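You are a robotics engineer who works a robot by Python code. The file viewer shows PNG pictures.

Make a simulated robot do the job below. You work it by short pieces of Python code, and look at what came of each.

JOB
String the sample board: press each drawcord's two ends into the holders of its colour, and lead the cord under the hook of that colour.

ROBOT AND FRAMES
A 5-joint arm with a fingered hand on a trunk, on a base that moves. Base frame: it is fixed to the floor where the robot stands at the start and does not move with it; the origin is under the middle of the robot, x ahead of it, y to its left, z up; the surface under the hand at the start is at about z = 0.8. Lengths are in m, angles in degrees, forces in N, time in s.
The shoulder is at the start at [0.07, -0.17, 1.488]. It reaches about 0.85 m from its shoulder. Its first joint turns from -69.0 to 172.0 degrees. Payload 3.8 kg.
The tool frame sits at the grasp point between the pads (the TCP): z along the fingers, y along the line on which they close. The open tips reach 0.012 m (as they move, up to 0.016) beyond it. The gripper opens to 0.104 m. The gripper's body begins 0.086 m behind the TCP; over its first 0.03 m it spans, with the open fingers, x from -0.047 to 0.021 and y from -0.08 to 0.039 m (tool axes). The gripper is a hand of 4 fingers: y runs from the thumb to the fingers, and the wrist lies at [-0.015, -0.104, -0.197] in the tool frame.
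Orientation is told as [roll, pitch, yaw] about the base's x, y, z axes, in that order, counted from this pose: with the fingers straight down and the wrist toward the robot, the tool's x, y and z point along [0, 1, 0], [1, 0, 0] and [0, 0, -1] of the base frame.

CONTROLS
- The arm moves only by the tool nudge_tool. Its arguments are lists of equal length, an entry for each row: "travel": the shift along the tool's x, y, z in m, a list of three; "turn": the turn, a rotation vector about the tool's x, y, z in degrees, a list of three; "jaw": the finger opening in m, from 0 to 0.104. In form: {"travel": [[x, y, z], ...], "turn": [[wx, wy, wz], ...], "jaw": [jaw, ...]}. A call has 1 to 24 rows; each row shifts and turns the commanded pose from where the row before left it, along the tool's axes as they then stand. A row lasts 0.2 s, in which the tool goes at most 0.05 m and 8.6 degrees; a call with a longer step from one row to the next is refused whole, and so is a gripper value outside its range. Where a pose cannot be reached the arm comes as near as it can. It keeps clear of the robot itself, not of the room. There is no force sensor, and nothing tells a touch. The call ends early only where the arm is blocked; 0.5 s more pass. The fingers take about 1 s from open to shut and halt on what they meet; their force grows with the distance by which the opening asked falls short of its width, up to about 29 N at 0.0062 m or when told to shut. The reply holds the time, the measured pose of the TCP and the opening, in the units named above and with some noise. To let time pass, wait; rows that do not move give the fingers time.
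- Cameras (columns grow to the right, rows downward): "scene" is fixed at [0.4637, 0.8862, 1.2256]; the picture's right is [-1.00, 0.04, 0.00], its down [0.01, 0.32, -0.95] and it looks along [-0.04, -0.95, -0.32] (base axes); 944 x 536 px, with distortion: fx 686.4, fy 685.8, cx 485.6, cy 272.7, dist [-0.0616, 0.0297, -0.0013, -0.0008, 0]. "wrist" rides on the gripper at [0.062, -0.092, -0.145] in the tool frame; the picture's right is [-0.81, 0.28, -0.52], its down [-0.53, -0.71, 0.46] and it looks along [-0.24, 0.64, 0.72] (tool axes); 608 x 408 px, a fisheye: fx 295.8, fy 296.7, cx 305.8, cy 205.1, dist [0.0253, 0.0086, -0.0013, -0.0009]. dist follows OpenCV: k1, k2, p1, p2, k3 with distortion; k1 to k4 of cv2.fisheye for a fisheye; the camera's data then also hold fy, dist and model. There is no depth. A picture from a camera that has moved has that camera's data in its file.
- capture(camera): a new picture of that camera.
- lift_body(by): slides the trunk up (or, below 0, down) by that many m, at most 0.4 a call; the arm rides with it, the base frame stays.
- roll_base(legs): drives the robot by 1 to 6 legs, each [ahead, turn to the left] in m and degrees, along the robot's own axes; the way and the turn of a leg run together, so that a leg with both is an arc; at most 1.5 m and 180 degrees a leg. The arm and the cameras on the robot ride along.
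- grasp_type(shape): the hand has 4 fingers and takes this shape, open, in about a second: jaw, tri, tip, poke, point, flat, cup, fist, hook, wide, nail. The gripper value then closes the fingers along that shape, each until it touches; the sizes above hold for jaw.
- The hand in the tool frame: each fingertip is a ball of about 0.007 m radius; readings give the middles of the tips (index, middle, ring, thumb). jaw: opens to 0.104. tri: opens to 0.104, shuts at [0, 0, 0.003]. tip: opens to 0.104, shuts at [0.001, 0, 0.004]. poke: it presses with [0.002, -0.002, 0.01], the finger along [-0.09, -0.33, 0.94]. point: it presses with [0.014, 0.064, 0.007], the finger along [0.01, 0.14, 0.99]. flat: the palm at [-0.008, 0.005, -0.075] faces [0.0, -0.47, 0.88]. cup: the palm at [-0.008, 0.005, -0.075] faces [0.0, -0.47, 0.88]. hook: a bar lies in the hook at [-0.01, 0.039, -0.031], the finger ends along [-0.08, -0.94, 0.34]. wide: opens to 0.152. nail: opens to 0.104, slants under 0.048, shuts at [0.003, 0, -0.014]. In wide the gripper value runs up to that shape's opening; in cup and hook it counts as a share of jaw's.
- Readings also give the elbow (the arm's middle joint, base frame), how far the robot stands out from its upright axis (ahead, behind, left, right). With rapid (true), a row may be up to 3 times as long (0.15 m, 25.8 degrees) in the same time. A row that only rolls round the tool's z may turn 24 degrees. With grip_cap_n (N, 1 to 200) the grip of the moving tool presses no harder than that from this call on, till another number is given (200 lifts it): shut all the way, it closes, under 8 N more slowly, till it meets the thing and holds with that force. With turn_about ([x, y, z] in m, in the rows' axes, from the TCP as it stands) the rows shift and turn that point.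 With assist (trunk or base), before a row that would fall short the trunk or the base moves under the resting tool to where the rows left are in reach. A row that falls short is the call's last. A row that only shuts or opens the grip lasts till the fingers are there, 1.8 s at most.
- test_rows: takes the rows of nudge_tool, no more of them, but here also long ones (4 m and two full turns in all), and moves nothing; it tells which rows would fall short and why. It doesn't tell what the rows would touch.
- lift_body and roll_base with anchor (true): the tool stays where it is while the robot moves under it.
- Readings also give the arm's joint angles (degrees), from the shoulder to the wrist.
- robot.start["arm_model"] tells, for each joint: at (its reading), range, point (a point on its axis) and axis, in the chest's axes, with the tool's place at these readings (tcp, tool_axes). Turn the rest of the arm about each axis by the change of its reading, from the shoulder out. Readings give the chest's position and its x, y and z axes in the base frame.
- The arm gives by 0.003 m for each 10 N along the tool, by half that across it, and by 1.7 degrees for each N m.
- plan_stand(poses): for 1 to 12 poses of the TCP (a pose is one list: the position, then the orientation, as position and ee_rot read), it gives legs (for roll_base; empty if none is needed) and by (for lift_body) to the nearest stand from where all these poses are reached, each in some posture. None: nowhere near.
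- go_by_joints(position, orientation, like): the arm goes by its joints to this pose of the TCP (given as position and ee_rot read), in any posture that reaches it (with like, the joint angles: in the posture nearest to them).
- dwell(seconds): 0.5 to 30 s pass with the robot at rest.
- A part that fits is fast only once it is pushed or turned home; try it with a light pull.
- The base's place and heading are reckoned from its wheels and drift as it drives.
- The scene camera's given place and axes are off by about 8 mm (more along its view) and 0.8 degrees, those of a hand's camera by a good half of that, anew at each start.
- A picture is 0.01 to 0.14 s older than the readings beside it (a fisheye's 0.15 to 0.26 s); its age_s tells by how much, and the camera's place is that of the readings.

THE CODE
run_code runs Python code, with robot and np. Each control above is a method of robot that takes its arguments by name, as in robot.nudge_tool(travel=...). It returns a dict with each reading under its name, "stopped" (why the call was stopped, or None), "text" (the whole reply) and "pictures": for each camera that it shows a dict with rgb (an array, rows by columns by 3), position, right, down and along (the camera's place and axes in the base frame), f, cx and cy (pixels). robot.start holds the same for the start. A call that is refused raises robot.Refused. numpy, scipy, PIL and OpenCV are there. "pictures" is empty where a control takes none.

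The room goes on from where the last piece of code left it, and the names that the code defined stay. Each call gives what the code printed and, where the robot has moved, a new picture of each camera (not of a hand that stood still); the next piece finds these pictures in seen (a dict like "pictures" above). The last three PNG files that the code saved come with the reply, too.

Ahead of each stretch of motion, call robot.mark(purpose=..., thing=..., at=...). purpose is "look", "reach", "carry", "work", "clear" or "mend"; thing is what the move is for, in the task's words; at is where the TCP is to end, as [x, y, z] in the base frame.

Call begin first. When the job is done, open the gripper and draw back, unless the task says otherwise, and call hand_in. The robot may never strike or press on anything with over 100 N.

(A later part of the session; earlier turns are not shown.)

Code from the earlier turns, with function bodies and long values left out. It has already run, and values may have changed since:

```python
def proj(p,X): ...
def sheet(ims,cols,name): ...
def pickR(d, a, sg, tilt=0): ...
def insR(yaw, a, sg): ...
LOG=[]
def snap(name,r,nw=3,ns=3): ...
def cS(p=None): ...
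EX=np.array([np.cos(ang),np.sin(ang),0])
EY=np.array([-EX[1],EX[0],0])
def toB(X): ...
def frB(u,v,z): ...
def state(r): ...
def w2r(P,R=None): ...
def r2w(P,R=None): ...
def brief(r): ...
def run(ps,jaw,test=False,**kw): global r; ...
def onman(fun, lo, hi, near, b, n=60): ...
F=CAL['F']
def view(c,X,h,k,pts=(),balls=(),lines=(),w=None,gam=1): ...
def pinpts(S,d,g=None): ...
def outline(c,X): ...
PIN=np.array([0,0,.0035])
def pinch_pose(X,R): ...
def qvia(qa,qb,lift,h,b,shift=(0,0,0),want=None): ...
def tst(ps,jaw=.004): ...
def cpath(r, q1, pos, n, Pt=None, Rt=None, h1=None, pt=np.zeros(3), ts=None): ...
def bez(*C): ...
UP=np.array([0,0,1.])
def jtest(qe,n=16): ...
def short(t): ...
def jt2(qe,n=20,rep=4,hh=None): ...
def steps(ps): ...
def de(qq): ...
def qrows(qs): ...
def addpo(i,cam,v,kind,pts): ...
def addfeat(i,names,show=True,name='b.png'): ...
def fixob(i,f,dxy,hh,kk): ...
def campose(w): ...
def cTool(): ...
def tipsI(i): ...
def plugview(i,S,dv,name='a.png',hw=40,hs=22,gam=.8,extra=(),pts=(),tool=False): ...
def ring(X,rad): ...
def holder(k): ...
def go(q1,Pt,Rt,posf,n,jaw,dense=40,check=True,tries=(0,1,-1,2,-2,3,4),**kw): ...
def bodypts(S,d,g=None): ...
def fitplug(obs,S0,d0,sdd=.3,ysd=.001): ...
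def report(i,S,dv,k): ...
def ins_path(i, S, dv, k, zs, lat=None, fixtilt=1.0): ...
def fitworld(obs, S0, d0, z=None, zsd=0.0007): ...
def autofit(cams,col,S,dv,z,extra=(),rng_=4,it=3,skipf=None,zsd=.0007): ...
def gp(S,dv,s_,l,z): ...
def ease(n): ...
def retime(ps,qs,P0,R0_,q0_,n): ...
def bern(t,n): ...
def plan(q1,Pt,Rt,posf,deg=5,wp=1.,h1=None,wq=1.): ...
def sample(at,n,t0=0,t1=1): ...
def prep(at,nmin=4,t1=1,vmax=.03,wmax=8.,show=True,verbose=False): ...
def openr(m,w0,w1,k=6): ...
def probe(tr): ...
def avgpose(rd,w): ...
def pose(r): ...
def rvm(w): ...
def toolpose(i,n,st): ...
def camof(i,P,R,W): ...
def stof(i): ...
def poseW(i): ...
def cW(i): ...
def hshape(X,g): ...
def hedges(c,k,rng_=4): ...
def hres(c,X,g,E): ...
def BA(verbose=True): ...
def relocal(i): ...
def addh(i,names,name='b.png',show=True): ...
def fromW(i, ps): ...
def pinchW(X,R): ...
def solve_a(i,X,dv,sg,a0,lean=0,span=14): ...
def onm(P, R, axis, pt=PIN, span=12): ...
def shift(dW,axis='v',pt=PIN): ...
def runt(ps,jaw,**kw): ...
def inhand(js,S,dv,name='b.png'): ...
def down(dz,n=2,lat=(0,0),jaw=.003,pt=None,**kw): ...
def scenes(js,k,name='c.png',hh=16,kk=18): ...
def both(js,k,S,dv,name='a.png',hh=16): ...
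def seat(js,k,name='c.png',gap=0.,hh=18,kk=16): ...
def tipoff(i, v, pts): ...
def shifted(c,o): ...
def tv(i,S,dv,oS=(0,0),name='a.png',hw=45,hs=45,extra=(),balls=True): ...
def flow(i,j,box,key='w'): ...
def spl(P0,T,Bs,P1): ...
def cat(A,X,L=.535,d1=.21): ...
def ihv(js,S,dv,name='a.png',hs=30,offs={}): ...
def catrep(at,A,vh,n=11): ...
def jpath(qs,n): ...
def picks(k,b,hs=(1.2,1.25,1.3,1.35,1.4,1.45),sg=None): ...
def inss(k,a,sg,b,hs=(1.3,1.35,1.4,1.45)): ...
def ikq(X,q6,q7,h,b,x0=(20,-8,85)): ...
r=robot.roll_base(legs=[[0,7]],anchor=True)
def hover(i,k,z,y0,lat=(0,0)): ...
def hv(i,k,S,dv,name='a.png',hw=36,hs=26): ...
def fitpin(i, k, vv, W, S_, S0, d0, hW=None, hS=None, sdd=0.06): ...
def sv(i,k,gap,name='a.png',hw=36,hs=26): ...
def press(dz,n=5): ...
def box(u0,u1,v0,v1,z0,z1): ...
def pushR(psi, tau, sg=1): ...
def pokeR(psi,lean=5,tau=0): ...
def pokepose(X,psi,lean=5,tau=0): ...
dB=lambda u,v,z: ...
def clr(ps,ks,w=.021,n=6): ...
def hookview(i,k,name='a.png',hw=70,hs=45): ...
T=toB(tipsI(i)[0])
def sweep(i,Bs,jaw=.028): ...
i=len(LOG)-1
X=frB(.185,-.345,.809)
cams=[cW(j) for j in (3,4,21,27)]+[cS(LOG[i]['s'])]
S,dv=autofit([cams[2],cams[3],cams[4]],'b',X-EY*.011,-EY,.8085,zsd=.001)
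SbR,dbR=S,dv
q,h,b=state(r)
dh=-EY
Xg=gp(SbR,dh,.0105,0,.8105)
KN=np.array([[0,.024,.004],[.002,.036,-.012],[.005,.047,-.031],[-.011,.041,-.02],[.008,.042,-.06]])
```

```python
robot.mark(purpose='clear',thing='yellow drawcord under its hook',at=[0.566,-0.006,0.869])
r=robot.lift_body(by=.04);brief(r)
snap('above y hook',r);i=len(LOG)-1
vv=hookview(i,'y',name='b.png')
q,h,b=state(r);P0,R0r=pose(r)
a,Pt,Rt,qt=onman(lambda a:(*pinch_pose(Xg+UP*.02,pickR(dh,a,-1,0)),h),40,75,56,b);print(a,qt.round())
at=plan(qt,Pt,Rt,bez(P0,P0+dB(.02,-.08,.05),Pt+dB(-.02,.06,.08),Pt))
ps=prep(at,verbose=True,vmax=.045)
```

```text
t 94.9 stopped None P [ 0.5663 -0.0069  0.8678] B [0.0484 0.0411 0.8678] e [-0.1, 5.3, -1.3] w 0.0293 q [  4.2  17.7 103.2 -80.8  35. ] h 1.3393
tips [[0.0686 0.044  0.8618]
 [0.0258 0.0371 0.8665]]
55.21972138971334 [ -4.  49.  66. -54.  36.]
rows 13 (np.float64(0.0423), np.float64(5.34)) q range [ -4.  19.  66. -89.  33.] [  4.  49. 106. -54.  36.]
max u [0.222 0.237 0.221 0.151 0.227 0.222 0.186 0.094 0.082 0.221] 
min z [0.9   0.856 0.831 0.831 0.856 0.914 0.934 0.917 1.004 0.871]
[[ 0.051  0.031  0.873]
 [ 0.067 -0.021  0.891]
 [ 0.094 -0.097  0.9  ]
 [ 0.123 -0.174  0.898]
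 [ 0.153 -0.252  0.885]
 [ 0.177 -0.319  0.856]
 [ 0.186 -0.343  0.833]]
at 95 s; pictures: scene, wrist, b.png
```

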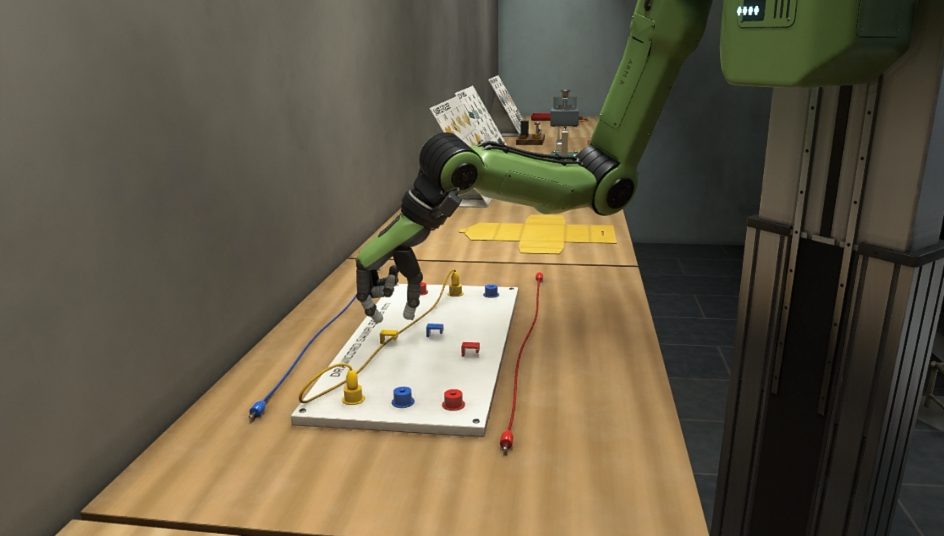

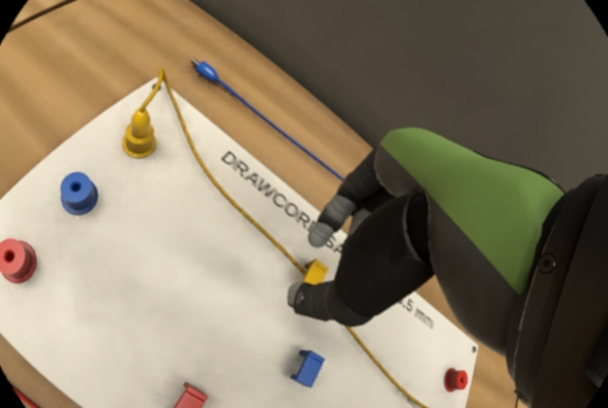

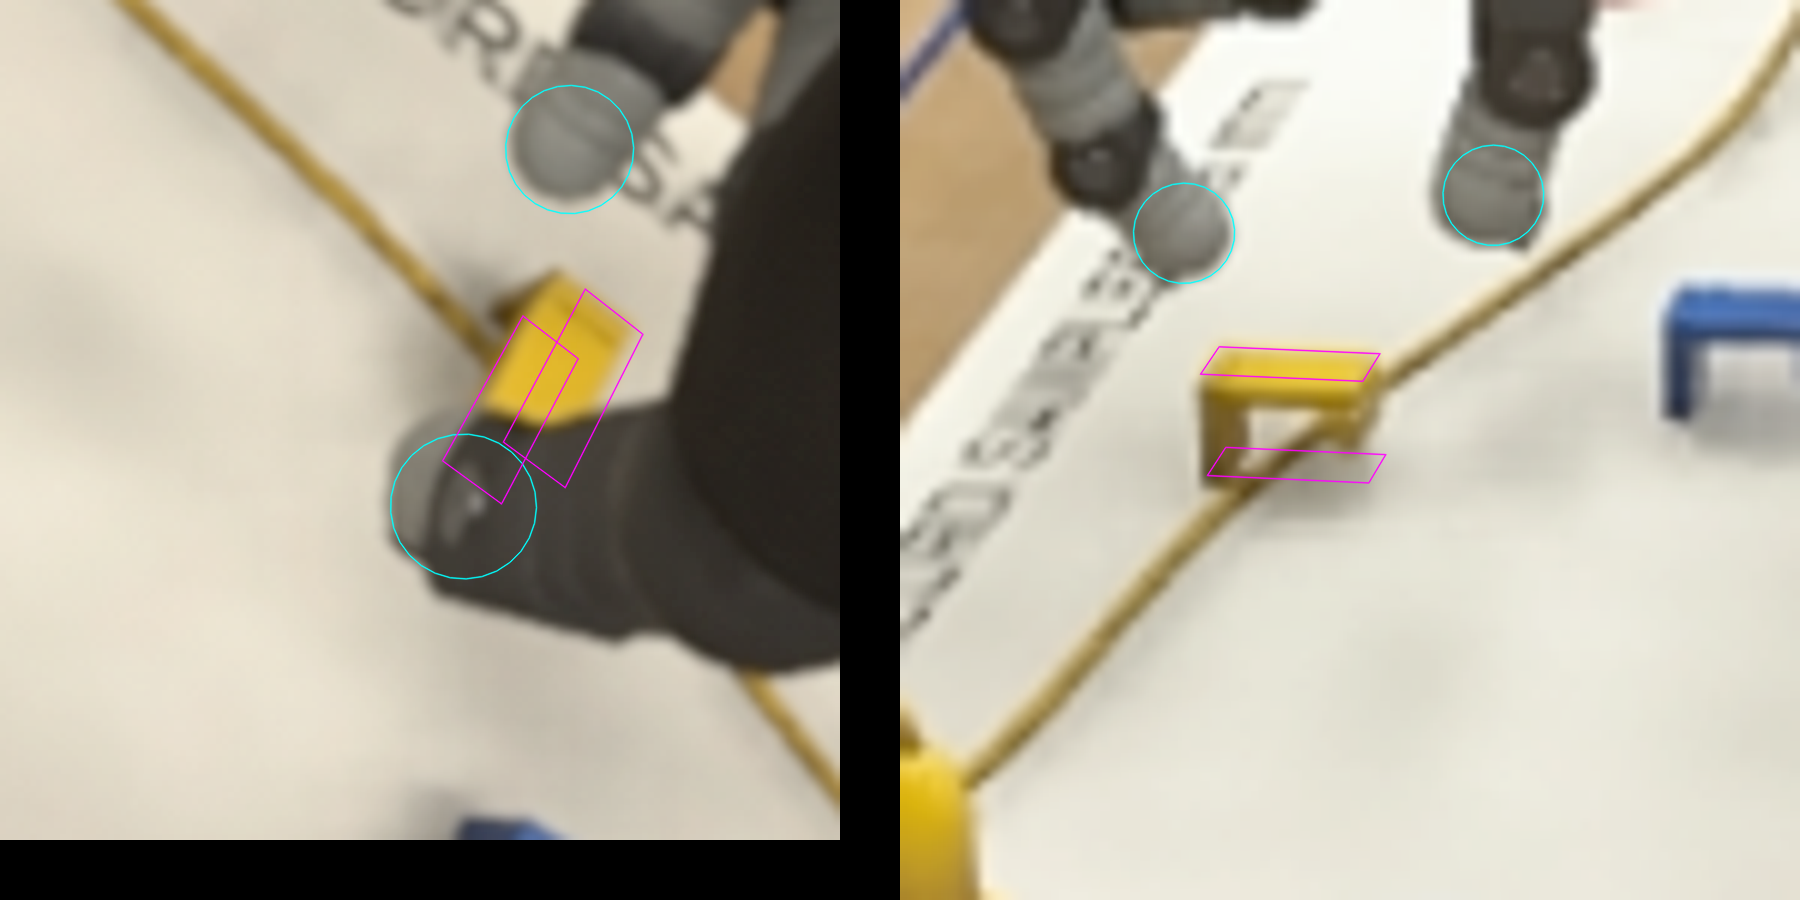

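```python
robot.mark(purpose='reach',thing='blue drawcord right end',at=[float(x) for x in w2r(Xg)])
run(ps,.028)
snap('near bR',r);i=len(LOG)-1
vv=tv(i,SbR,dh,hs=25);P,R=poseW(i);print('pinch',toB(P+R@PIN),'tips',toB(tipsI(i)[[0,3]]))
```

```text
t 97.8 stopped None P [ 0.6364 -0.4084  0.8322] B [ 0.1857 -0.3426  0.8322] e [-34.6, 0.0, -9.6] w 0.0293 q [ -4.1  48.8  66.  -53.8  35.8] h 1.3393
["joints allow a turn about the tool's z of: [0.0, 0.0]"]
  err mm [-0.2  0.7 -1.2] deg [ 0.16 -0.02  0.2 ]
pinch [ 0.1857 -0.3446  0.8293] tips [[ 0.2066 -0.3449  0.8289]
 [ 0.1646 -0.3448  0.83  ]]
at 98 s; pictures: scene, wrist, a.png
```

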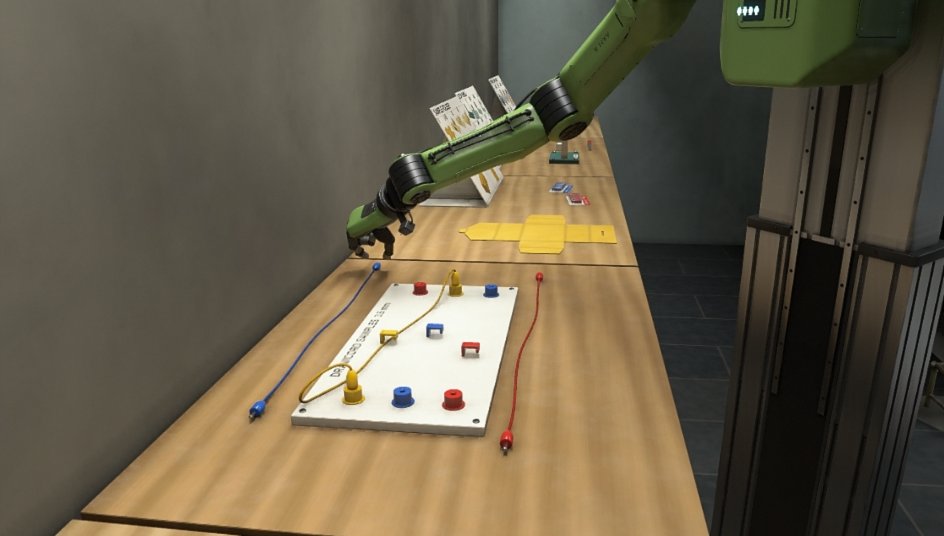

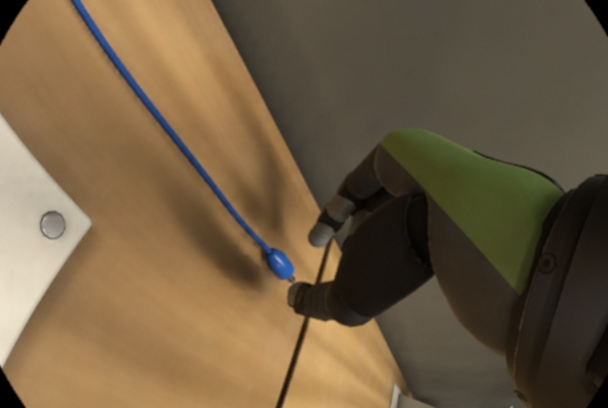

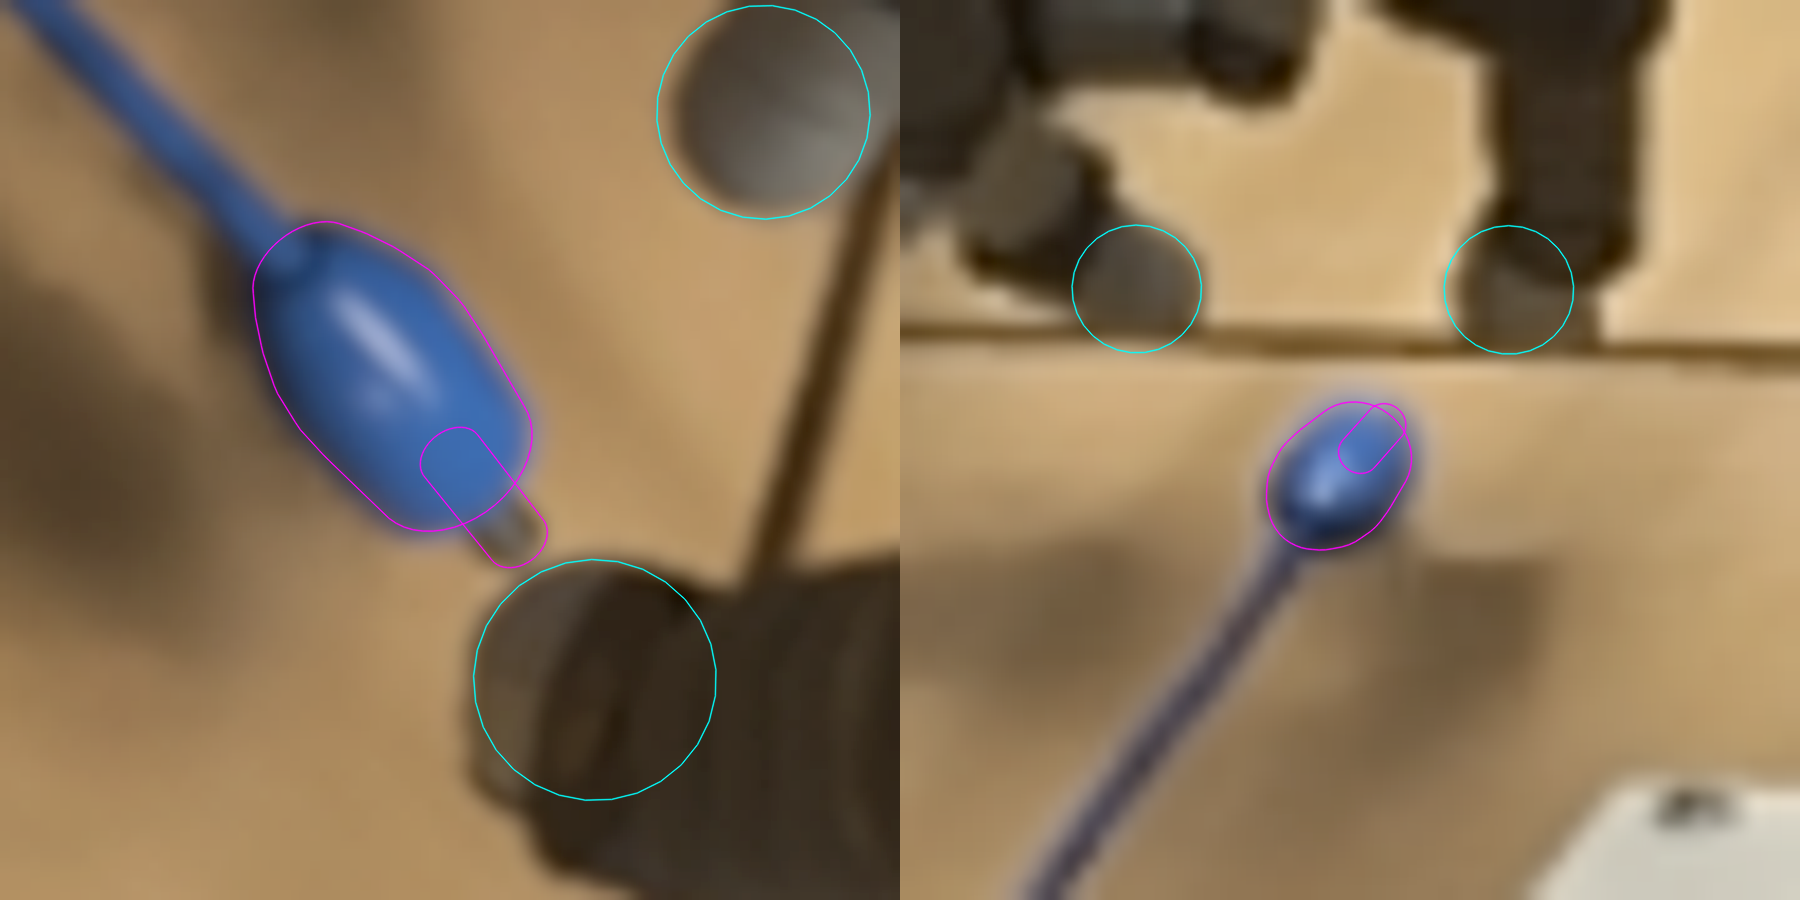

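```python
dW=.0002*EX-.0009*EY
ps=shift([dW*.7-UP*.008,dW-UP*.016,dW-UP*.0197],axis='y')
runt(ps,[.021,.021,.021])
snap('at bR',r);i=len(LOG)-1
vv=tv(i,SbR,dh,hs=25);P,R=poseW(i);print('pinch',toB(P+R@PIN),'tips',toB(tipsI(i)[[0,3]]))
```

```text
turns [0.8 1.7 2.1]
t 98.9 stopped None P [ 0.6363 -0.4094  0.8149] B [ 0.1858 -0.3436  0.8149] e [-33.0, 0.1, -9.7] w 0.0192 q [ -2.5  47.4  61.4 -49.4  35.4] h 1.3386
["joints allow a turn about the tool's z of: [0.0, 0.0]"]
  err mm [-0.1  0.   2.3] deg [-0.35  0.08 -0.03]
pinch [ 0.1858 -0.3455  0.8119] tips [[ 0.1997 -0.344   0.8117]
 [ 0.1712 -0.3448  0.8127]]
at 99 s; pictures: scene, wrist, a.png
```

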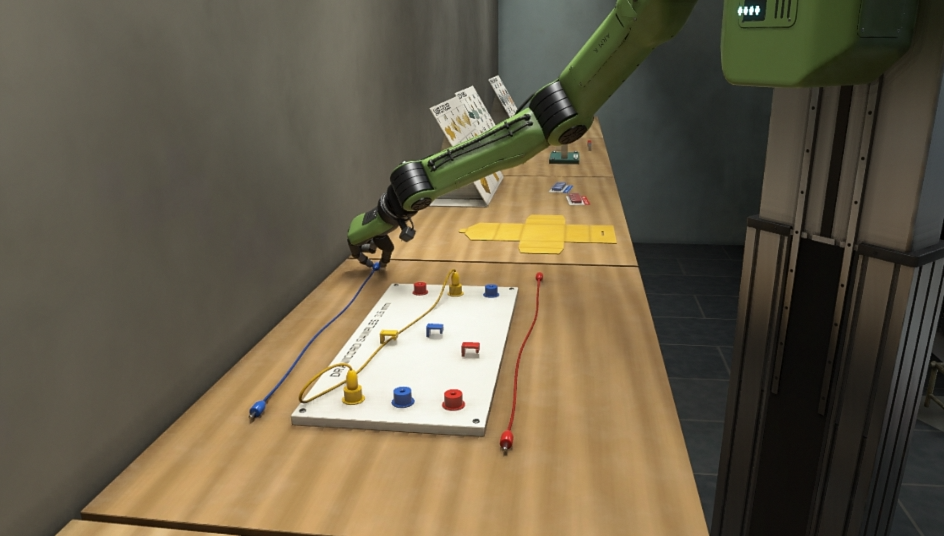

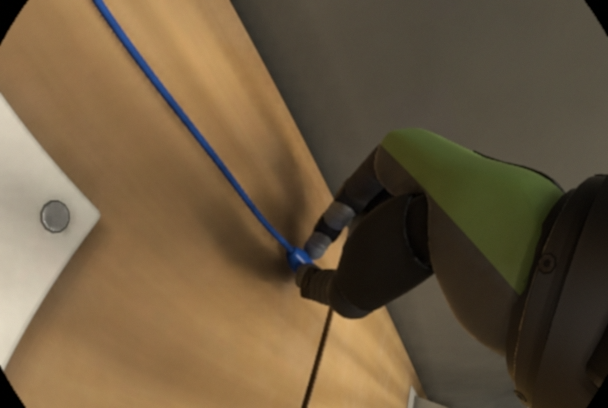

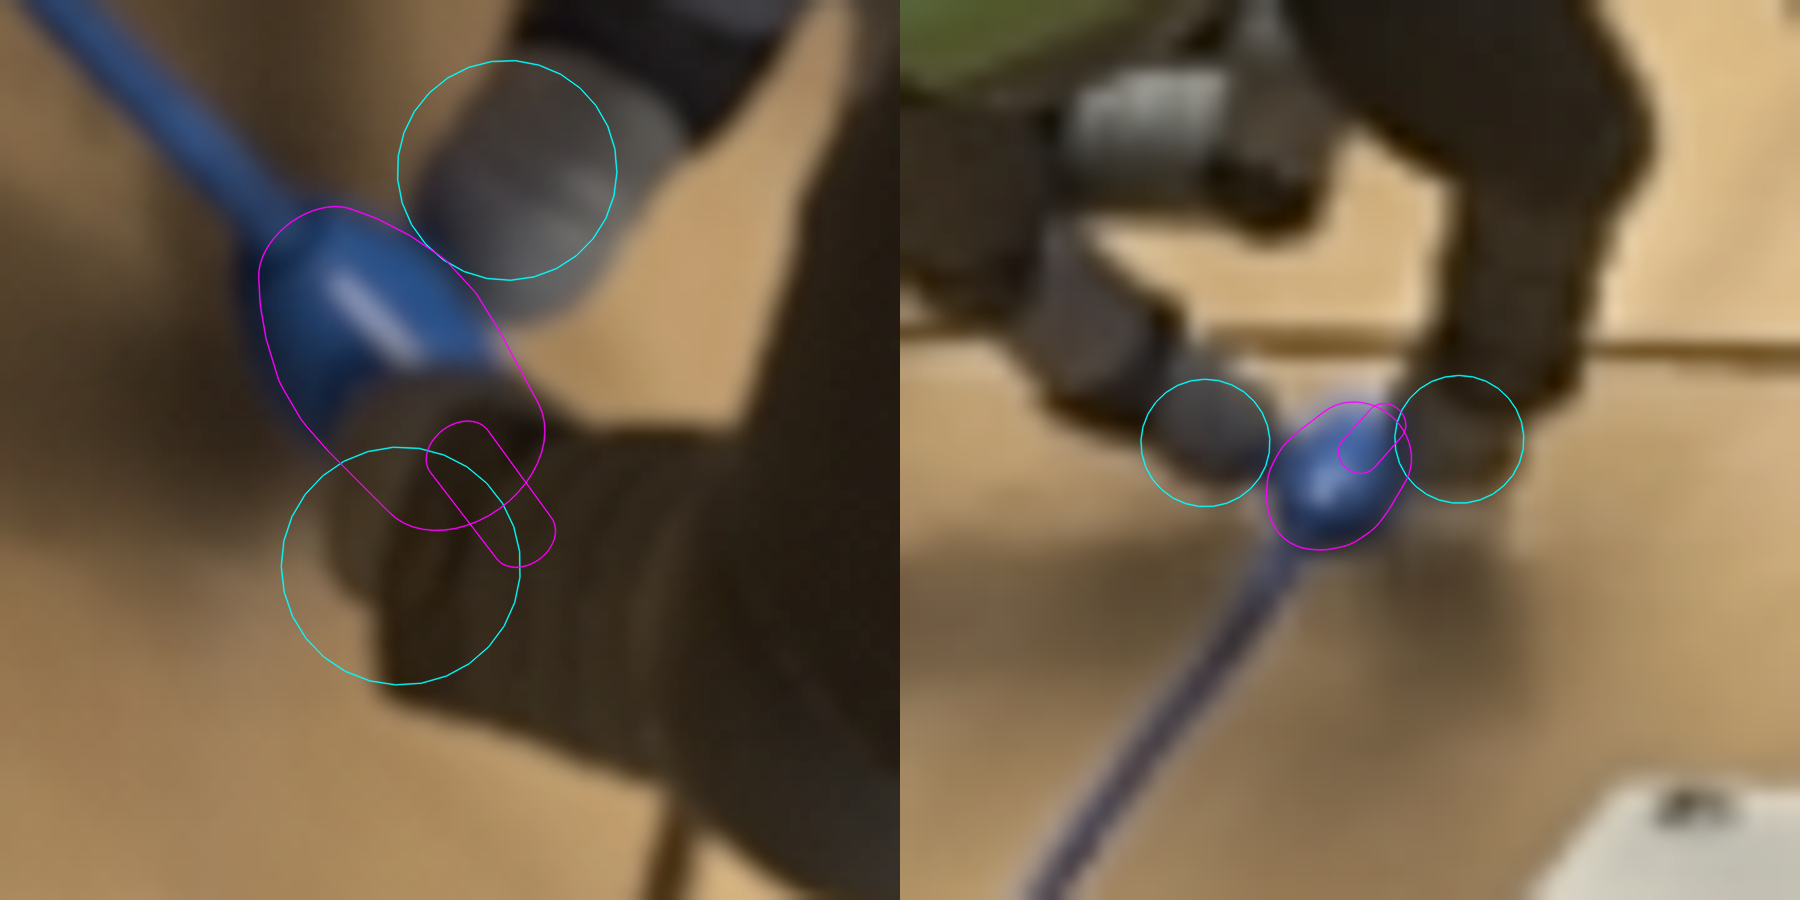

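```python
r=robot.nudge_tool(travel=[[0,0,0]],turn=[[0,0,0]],jaw=[.027]);brief(r)
snap('at bR2',r);i=len(LOG)-1
vv=tv(i,SbR,dh,hs=25);P,R=poseW(i);print('pinch',toB(P+R@PIN),'tips',toB(tipsI(i)[[0,3]]))
```

```text
t 99.5 stopped None P [ 0.6366 -0.4104  0.8141] B [ 0.1863 -0.3445  0.8141] e [-32.8, 0.2, -9.6] w 0.0246 q [ -2.5  47.3  61.3 -49.4  35.4] h 1.3394
["joints allow a turn about the tool's z of: [0.0, 0.0]"]
pinch [ 0.1863 -0.3464  0.8112] tips [[ 0.2069 -0.347   0.8105]
 [ 0.1643 -0.3457  0.8115]]
at 100 s; pictures: scene, wrist, a.png
```

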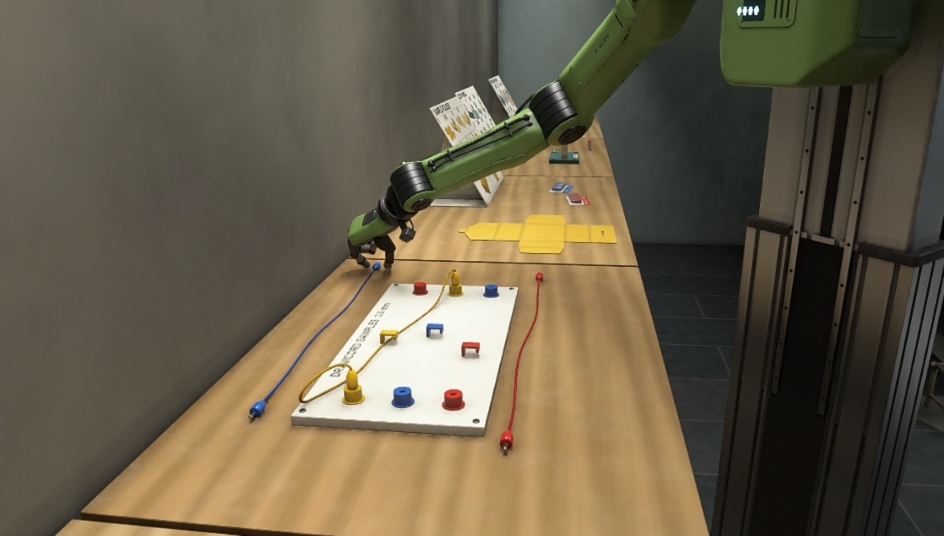

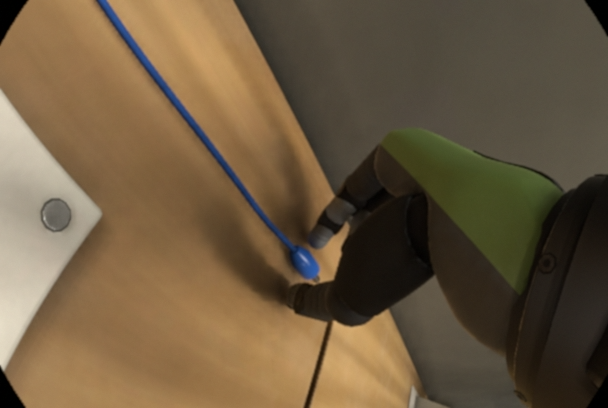

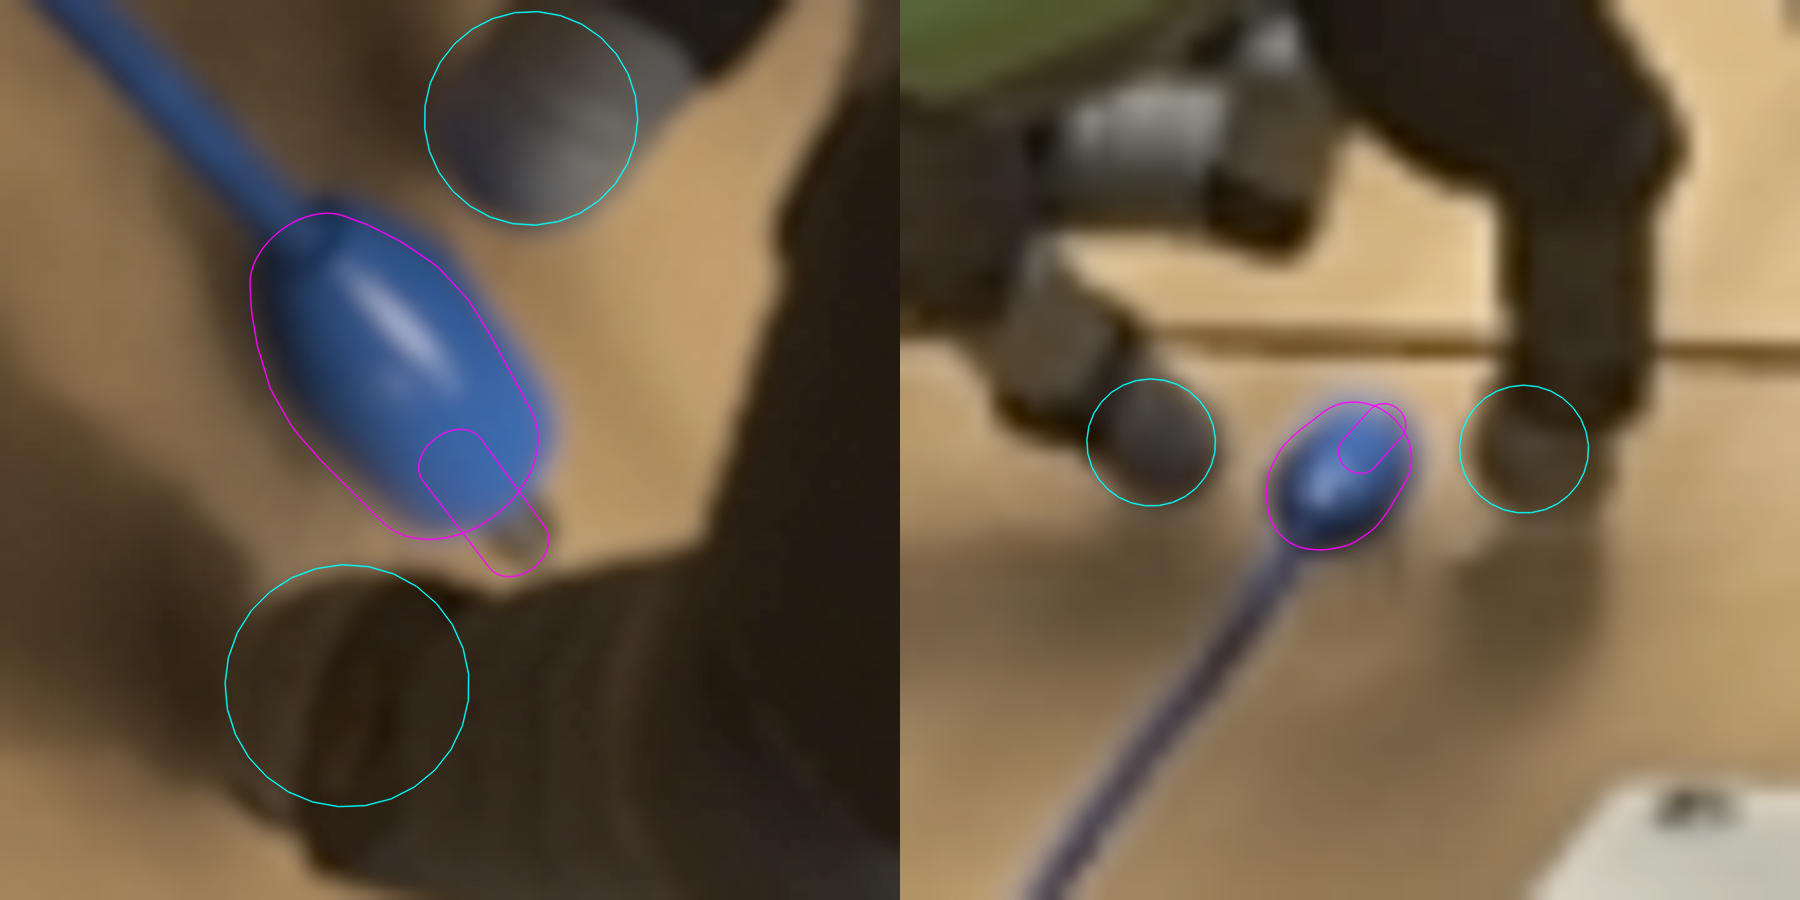

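```python
ps=shift([-UP*.0011],axis='y');ps=ps+ps
runt(ps,[.027,.003])
snap('grip bR',r);i=len(LOG)-1
vv=tv(i,SbR+UP*.001,dh,hs=25);P,R=poseW(i);print('pinch',toB(P+R@PIN),'tips',toB(tipsI(i)[[0,3]]),r['fingertips'])
```

```text
turns [0.1]
t 101.0 stopped None P [ 0.6363 -0.4108  0.8133] B [ 0.1861 -0.345   0.8133] e [-32.8, 0.2, -9.6] w 0.0062 q [ -2.5  47.3  61.2 -49.3  35.4] h 1.3394
["joints allow a turn about the tool's z of: [0.0, 0.0]"]
  err mm [-0.2 -0.4  0.2] deg [-0.08  0.05 -0.03]
pinch [ 0.1861 -0.3469  0.8103] tips [[ 0.1953 -0.3457  0.8095]
 [ 0.1731 -0.3475  0.8114]] [[0.0014, 0.0092, 0.0036], [-0.0091, -0.0032, -0.0506], [-0.0248, -0.0064, -0.0587], [-0.0011, -0.013, 0.003]]
at 101 s; pictures: scene, wrist, a.png
```

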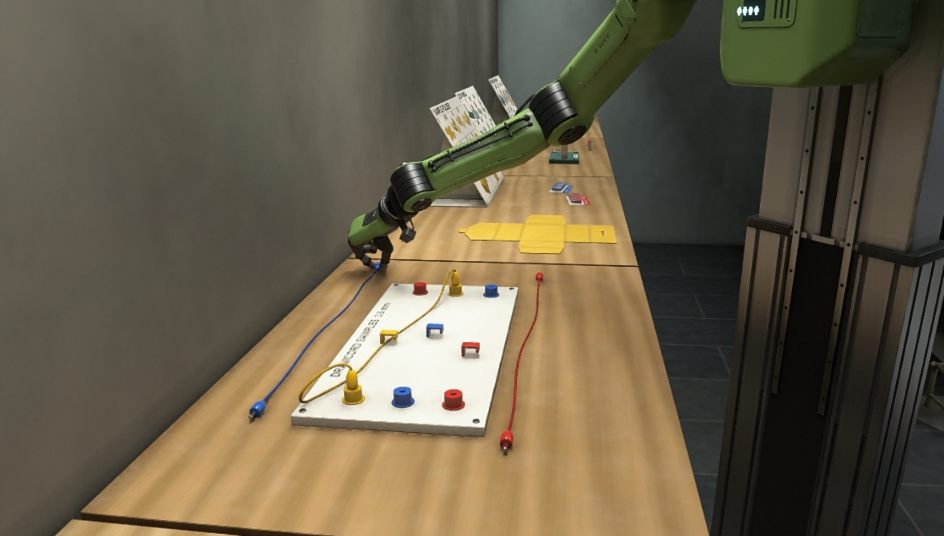

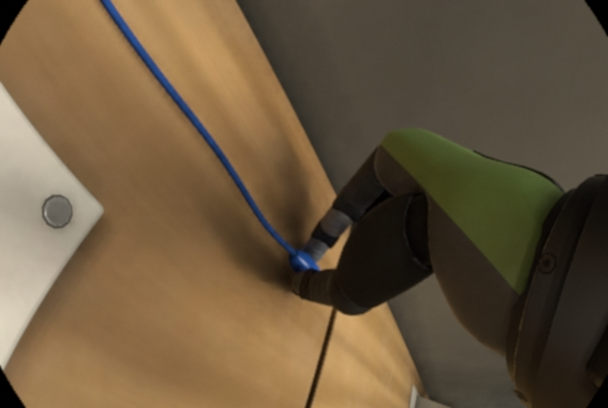

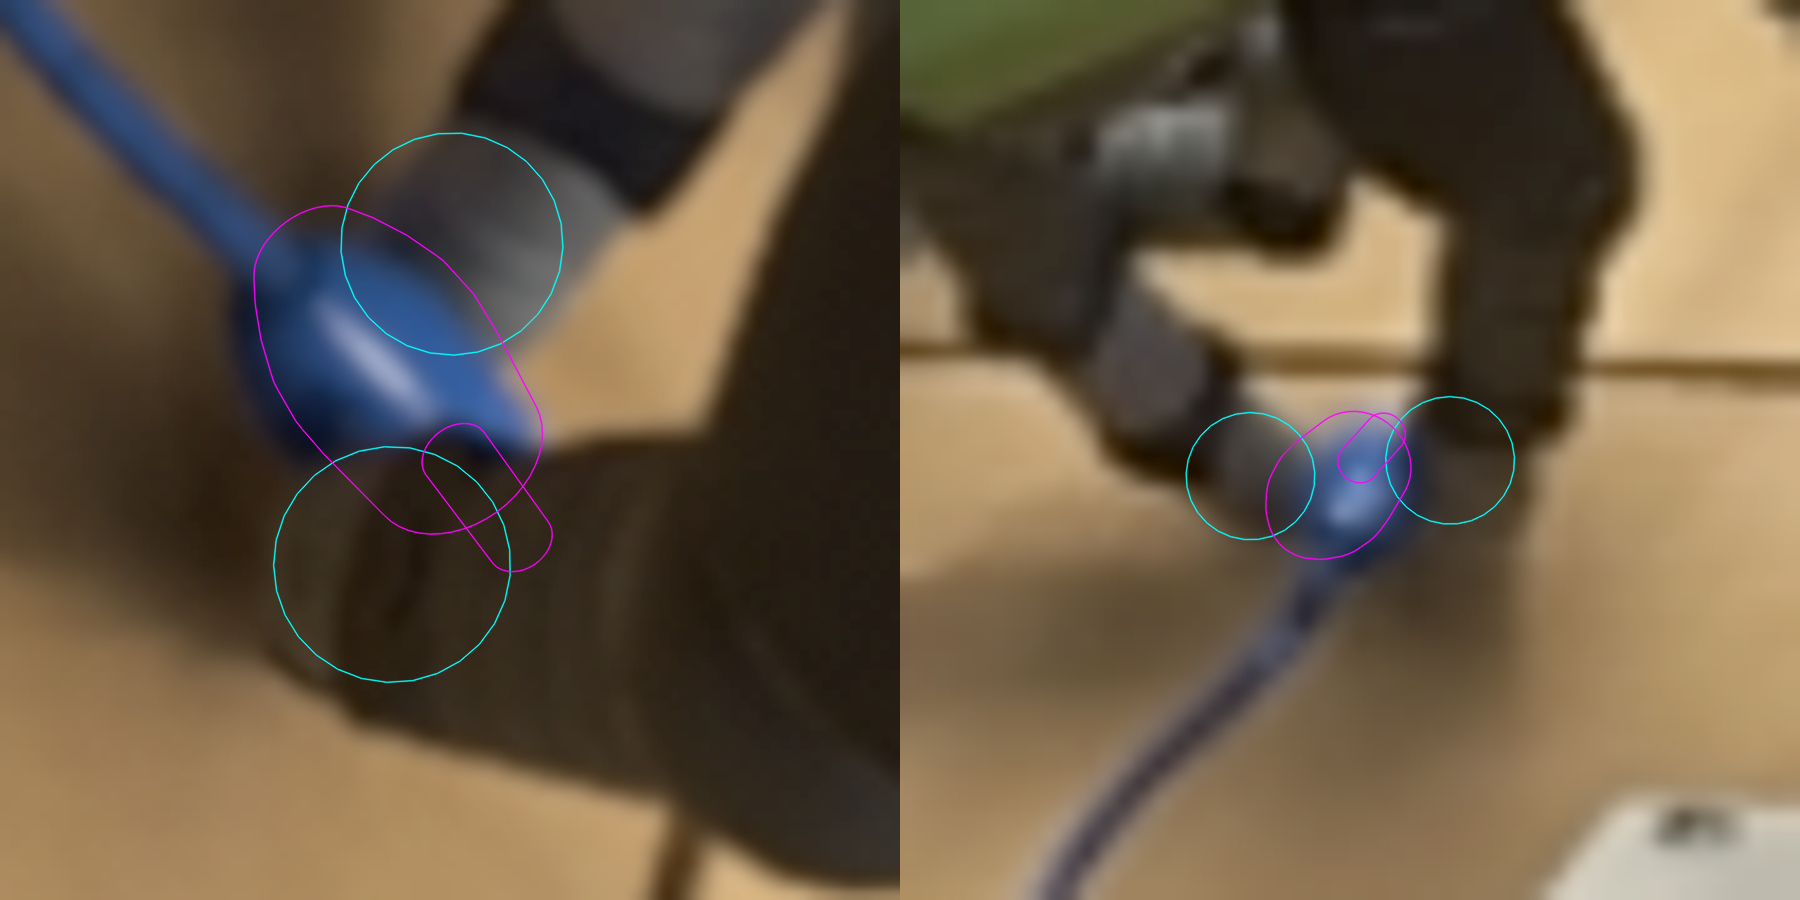

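```python
robot.mark(purpose='carry',thing='blue drawcord right end to its blue holder',at=[float(x) for x in w2r(F['hbR']+UP*.025)])
r=robot.lift_body(by=.06);brief(r)
snap('up bR',r);i=len(LOG)-1
P,R=poseW(i-1);Sg=R.T@(SbR+UP*.001-EX*.0022-P);dg=R.T@dh;print(Sg,dg)
vv=plugview(i,Sg,dg,tool=True,hw=36,hs=22);print(r['fingertips'])
```

```text
t 102.4 stopped None P [ 0.636 -0.411  0.873] B [ 0.1858 -0.3452  0.873 ] e [-32.5, -0.1, -9.7] w 0.007 q [ -2.7  47.3  61.  -48.8  35.9] h 1.4007
[-0.0062 -0.0023  0.0103] [-0.8404 -0.0028  0.542 ]
[[0.0014, 0.0092, 0.0036], [-0.0093, -0.0015, -0.0601], [-0.0249, -0.0044, -0.0654], [0.001, -0.0125, 0.003]]
at 102 s; pictures: scene, wrist, a.png
```

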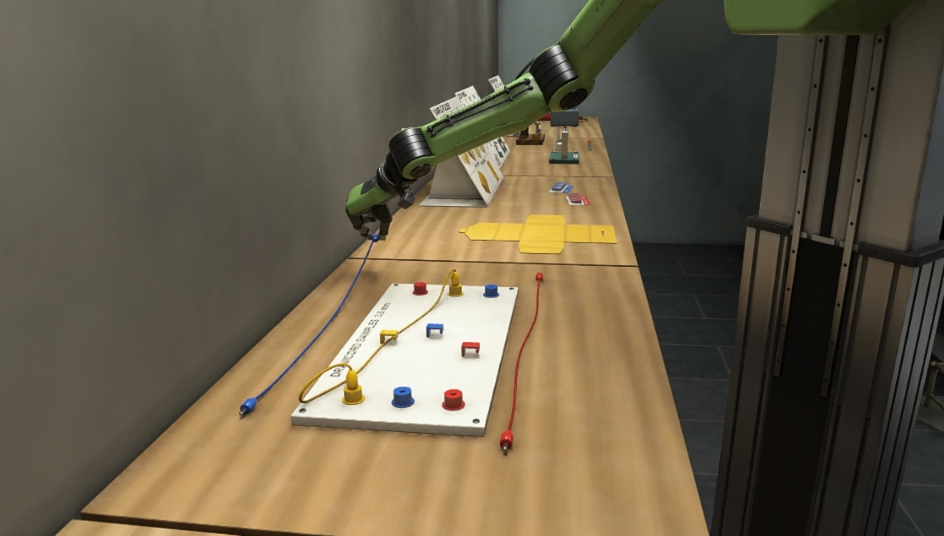

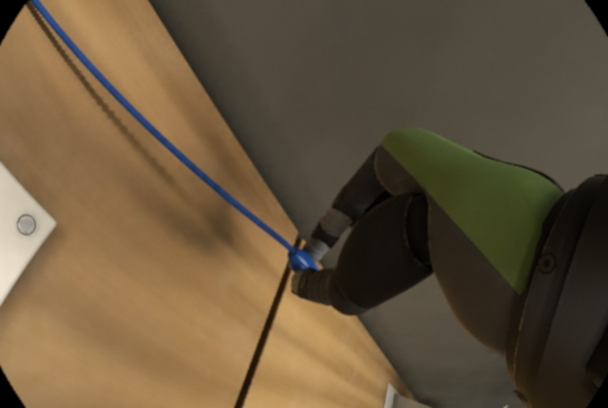

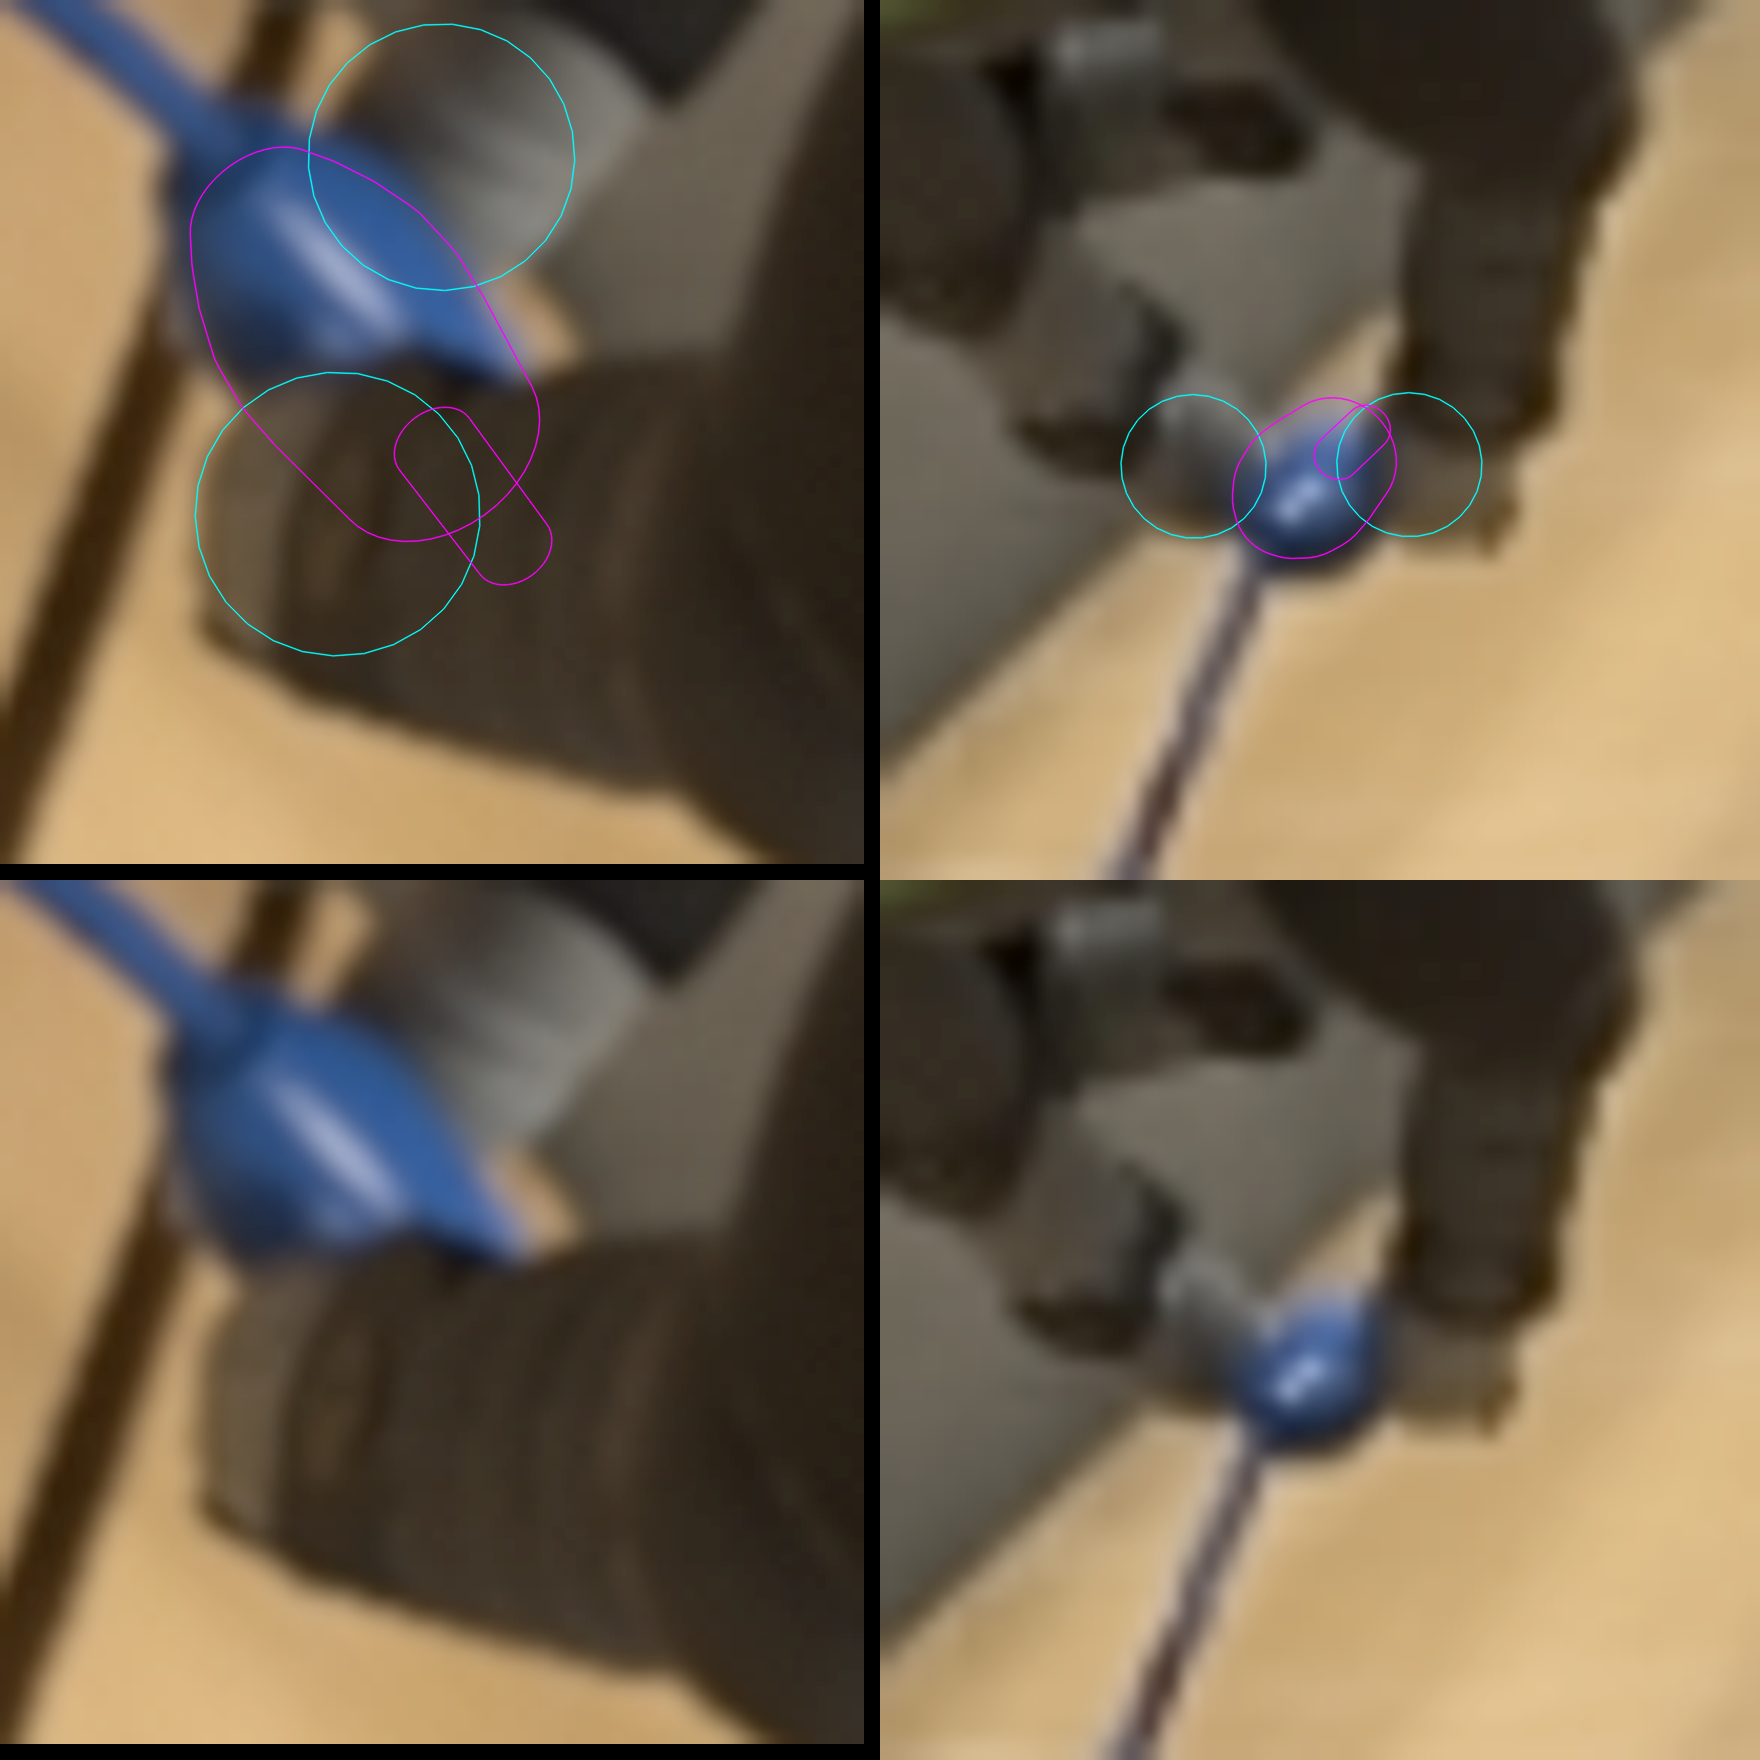

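```python
Sg=Sg+np.array([.0003,.0003,-.0002])
q,h,b=state(r);P0,R0r=pose(r)
y,Pt,Rt,qt=hover(i,'bR',.009,84);print(y,qt.round())
posf=spl(P0,[.25,.5,.75],[(.135,-.25,.925),(.045,-.16,.94),(-.045,-.16,.915)],Pt)
at=plan(qt,Pt,Rt,posf,deg=6)
ps=prep(at,verbose=True,vmax=.035)
def knc(ps,k,top=.860):
    H=F['h'+k];o=[]
    for P,R in ps:
        K=np.array([r2w(P+R@x) for x in np.vstack([KN,[[0,-.012,.003],[0,-.03,-.02],[.005,-.04,-.05],[-.028,.033,-.025]]])]);o.append(min(np.linalg.norm(X-np.r_[H[:2],np.clip(X[2],.83,top)])-.0067-.009 for X in K))
    print(k,np.round(np.array(o)*1e3))
knc(ps,'yR')
```

```text
87.12172390749225 [-40.  43.  68.  40. 104.]
rows 25 (np.float64(0.0239), np.float64(7.76)) q range [-53.  43.  63. -48.  37.] [ -5.  79. 102.  40. 104.]
max u [0.218 0.234 0.22  0.15  0.225 0.219 0.183 0.087 0.075 0.22 ] 
min z [0.918 0.883 0.86  0.86  0.863 0.866 0.871 0.963 0.955 0.844]
[[ 0.185 -0.341  0.875]
 [ 0.176 -0.321  0.886]
 [ 0.159 -0.292  0.906]
 [ 0.14  -0.257  0.923]
 [ 0.116 -0.22   0.935]
 [ 0.084 -0.186  0.939]
 [ 0.044 -0.161  0.937]
 [ 0.001 -0.15   0.931]
 [-0.033 -0.154  0.921]
 [-0.053 -0.166  0.907]
 [-0.062 -0.18   0.889]
 [-0.062 -0.191  0.87 ]
 [-0.059 -0.195  0.861]]
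yR [180. 174. 165. 156. 149. 142. 136. 129. 118. 105.  92.  79.  69.  61.  58.  59.  61.  56.  42.  29.  21.  16.  12.  12.  11.]
at 102 s; pictures: scene, wrist
```

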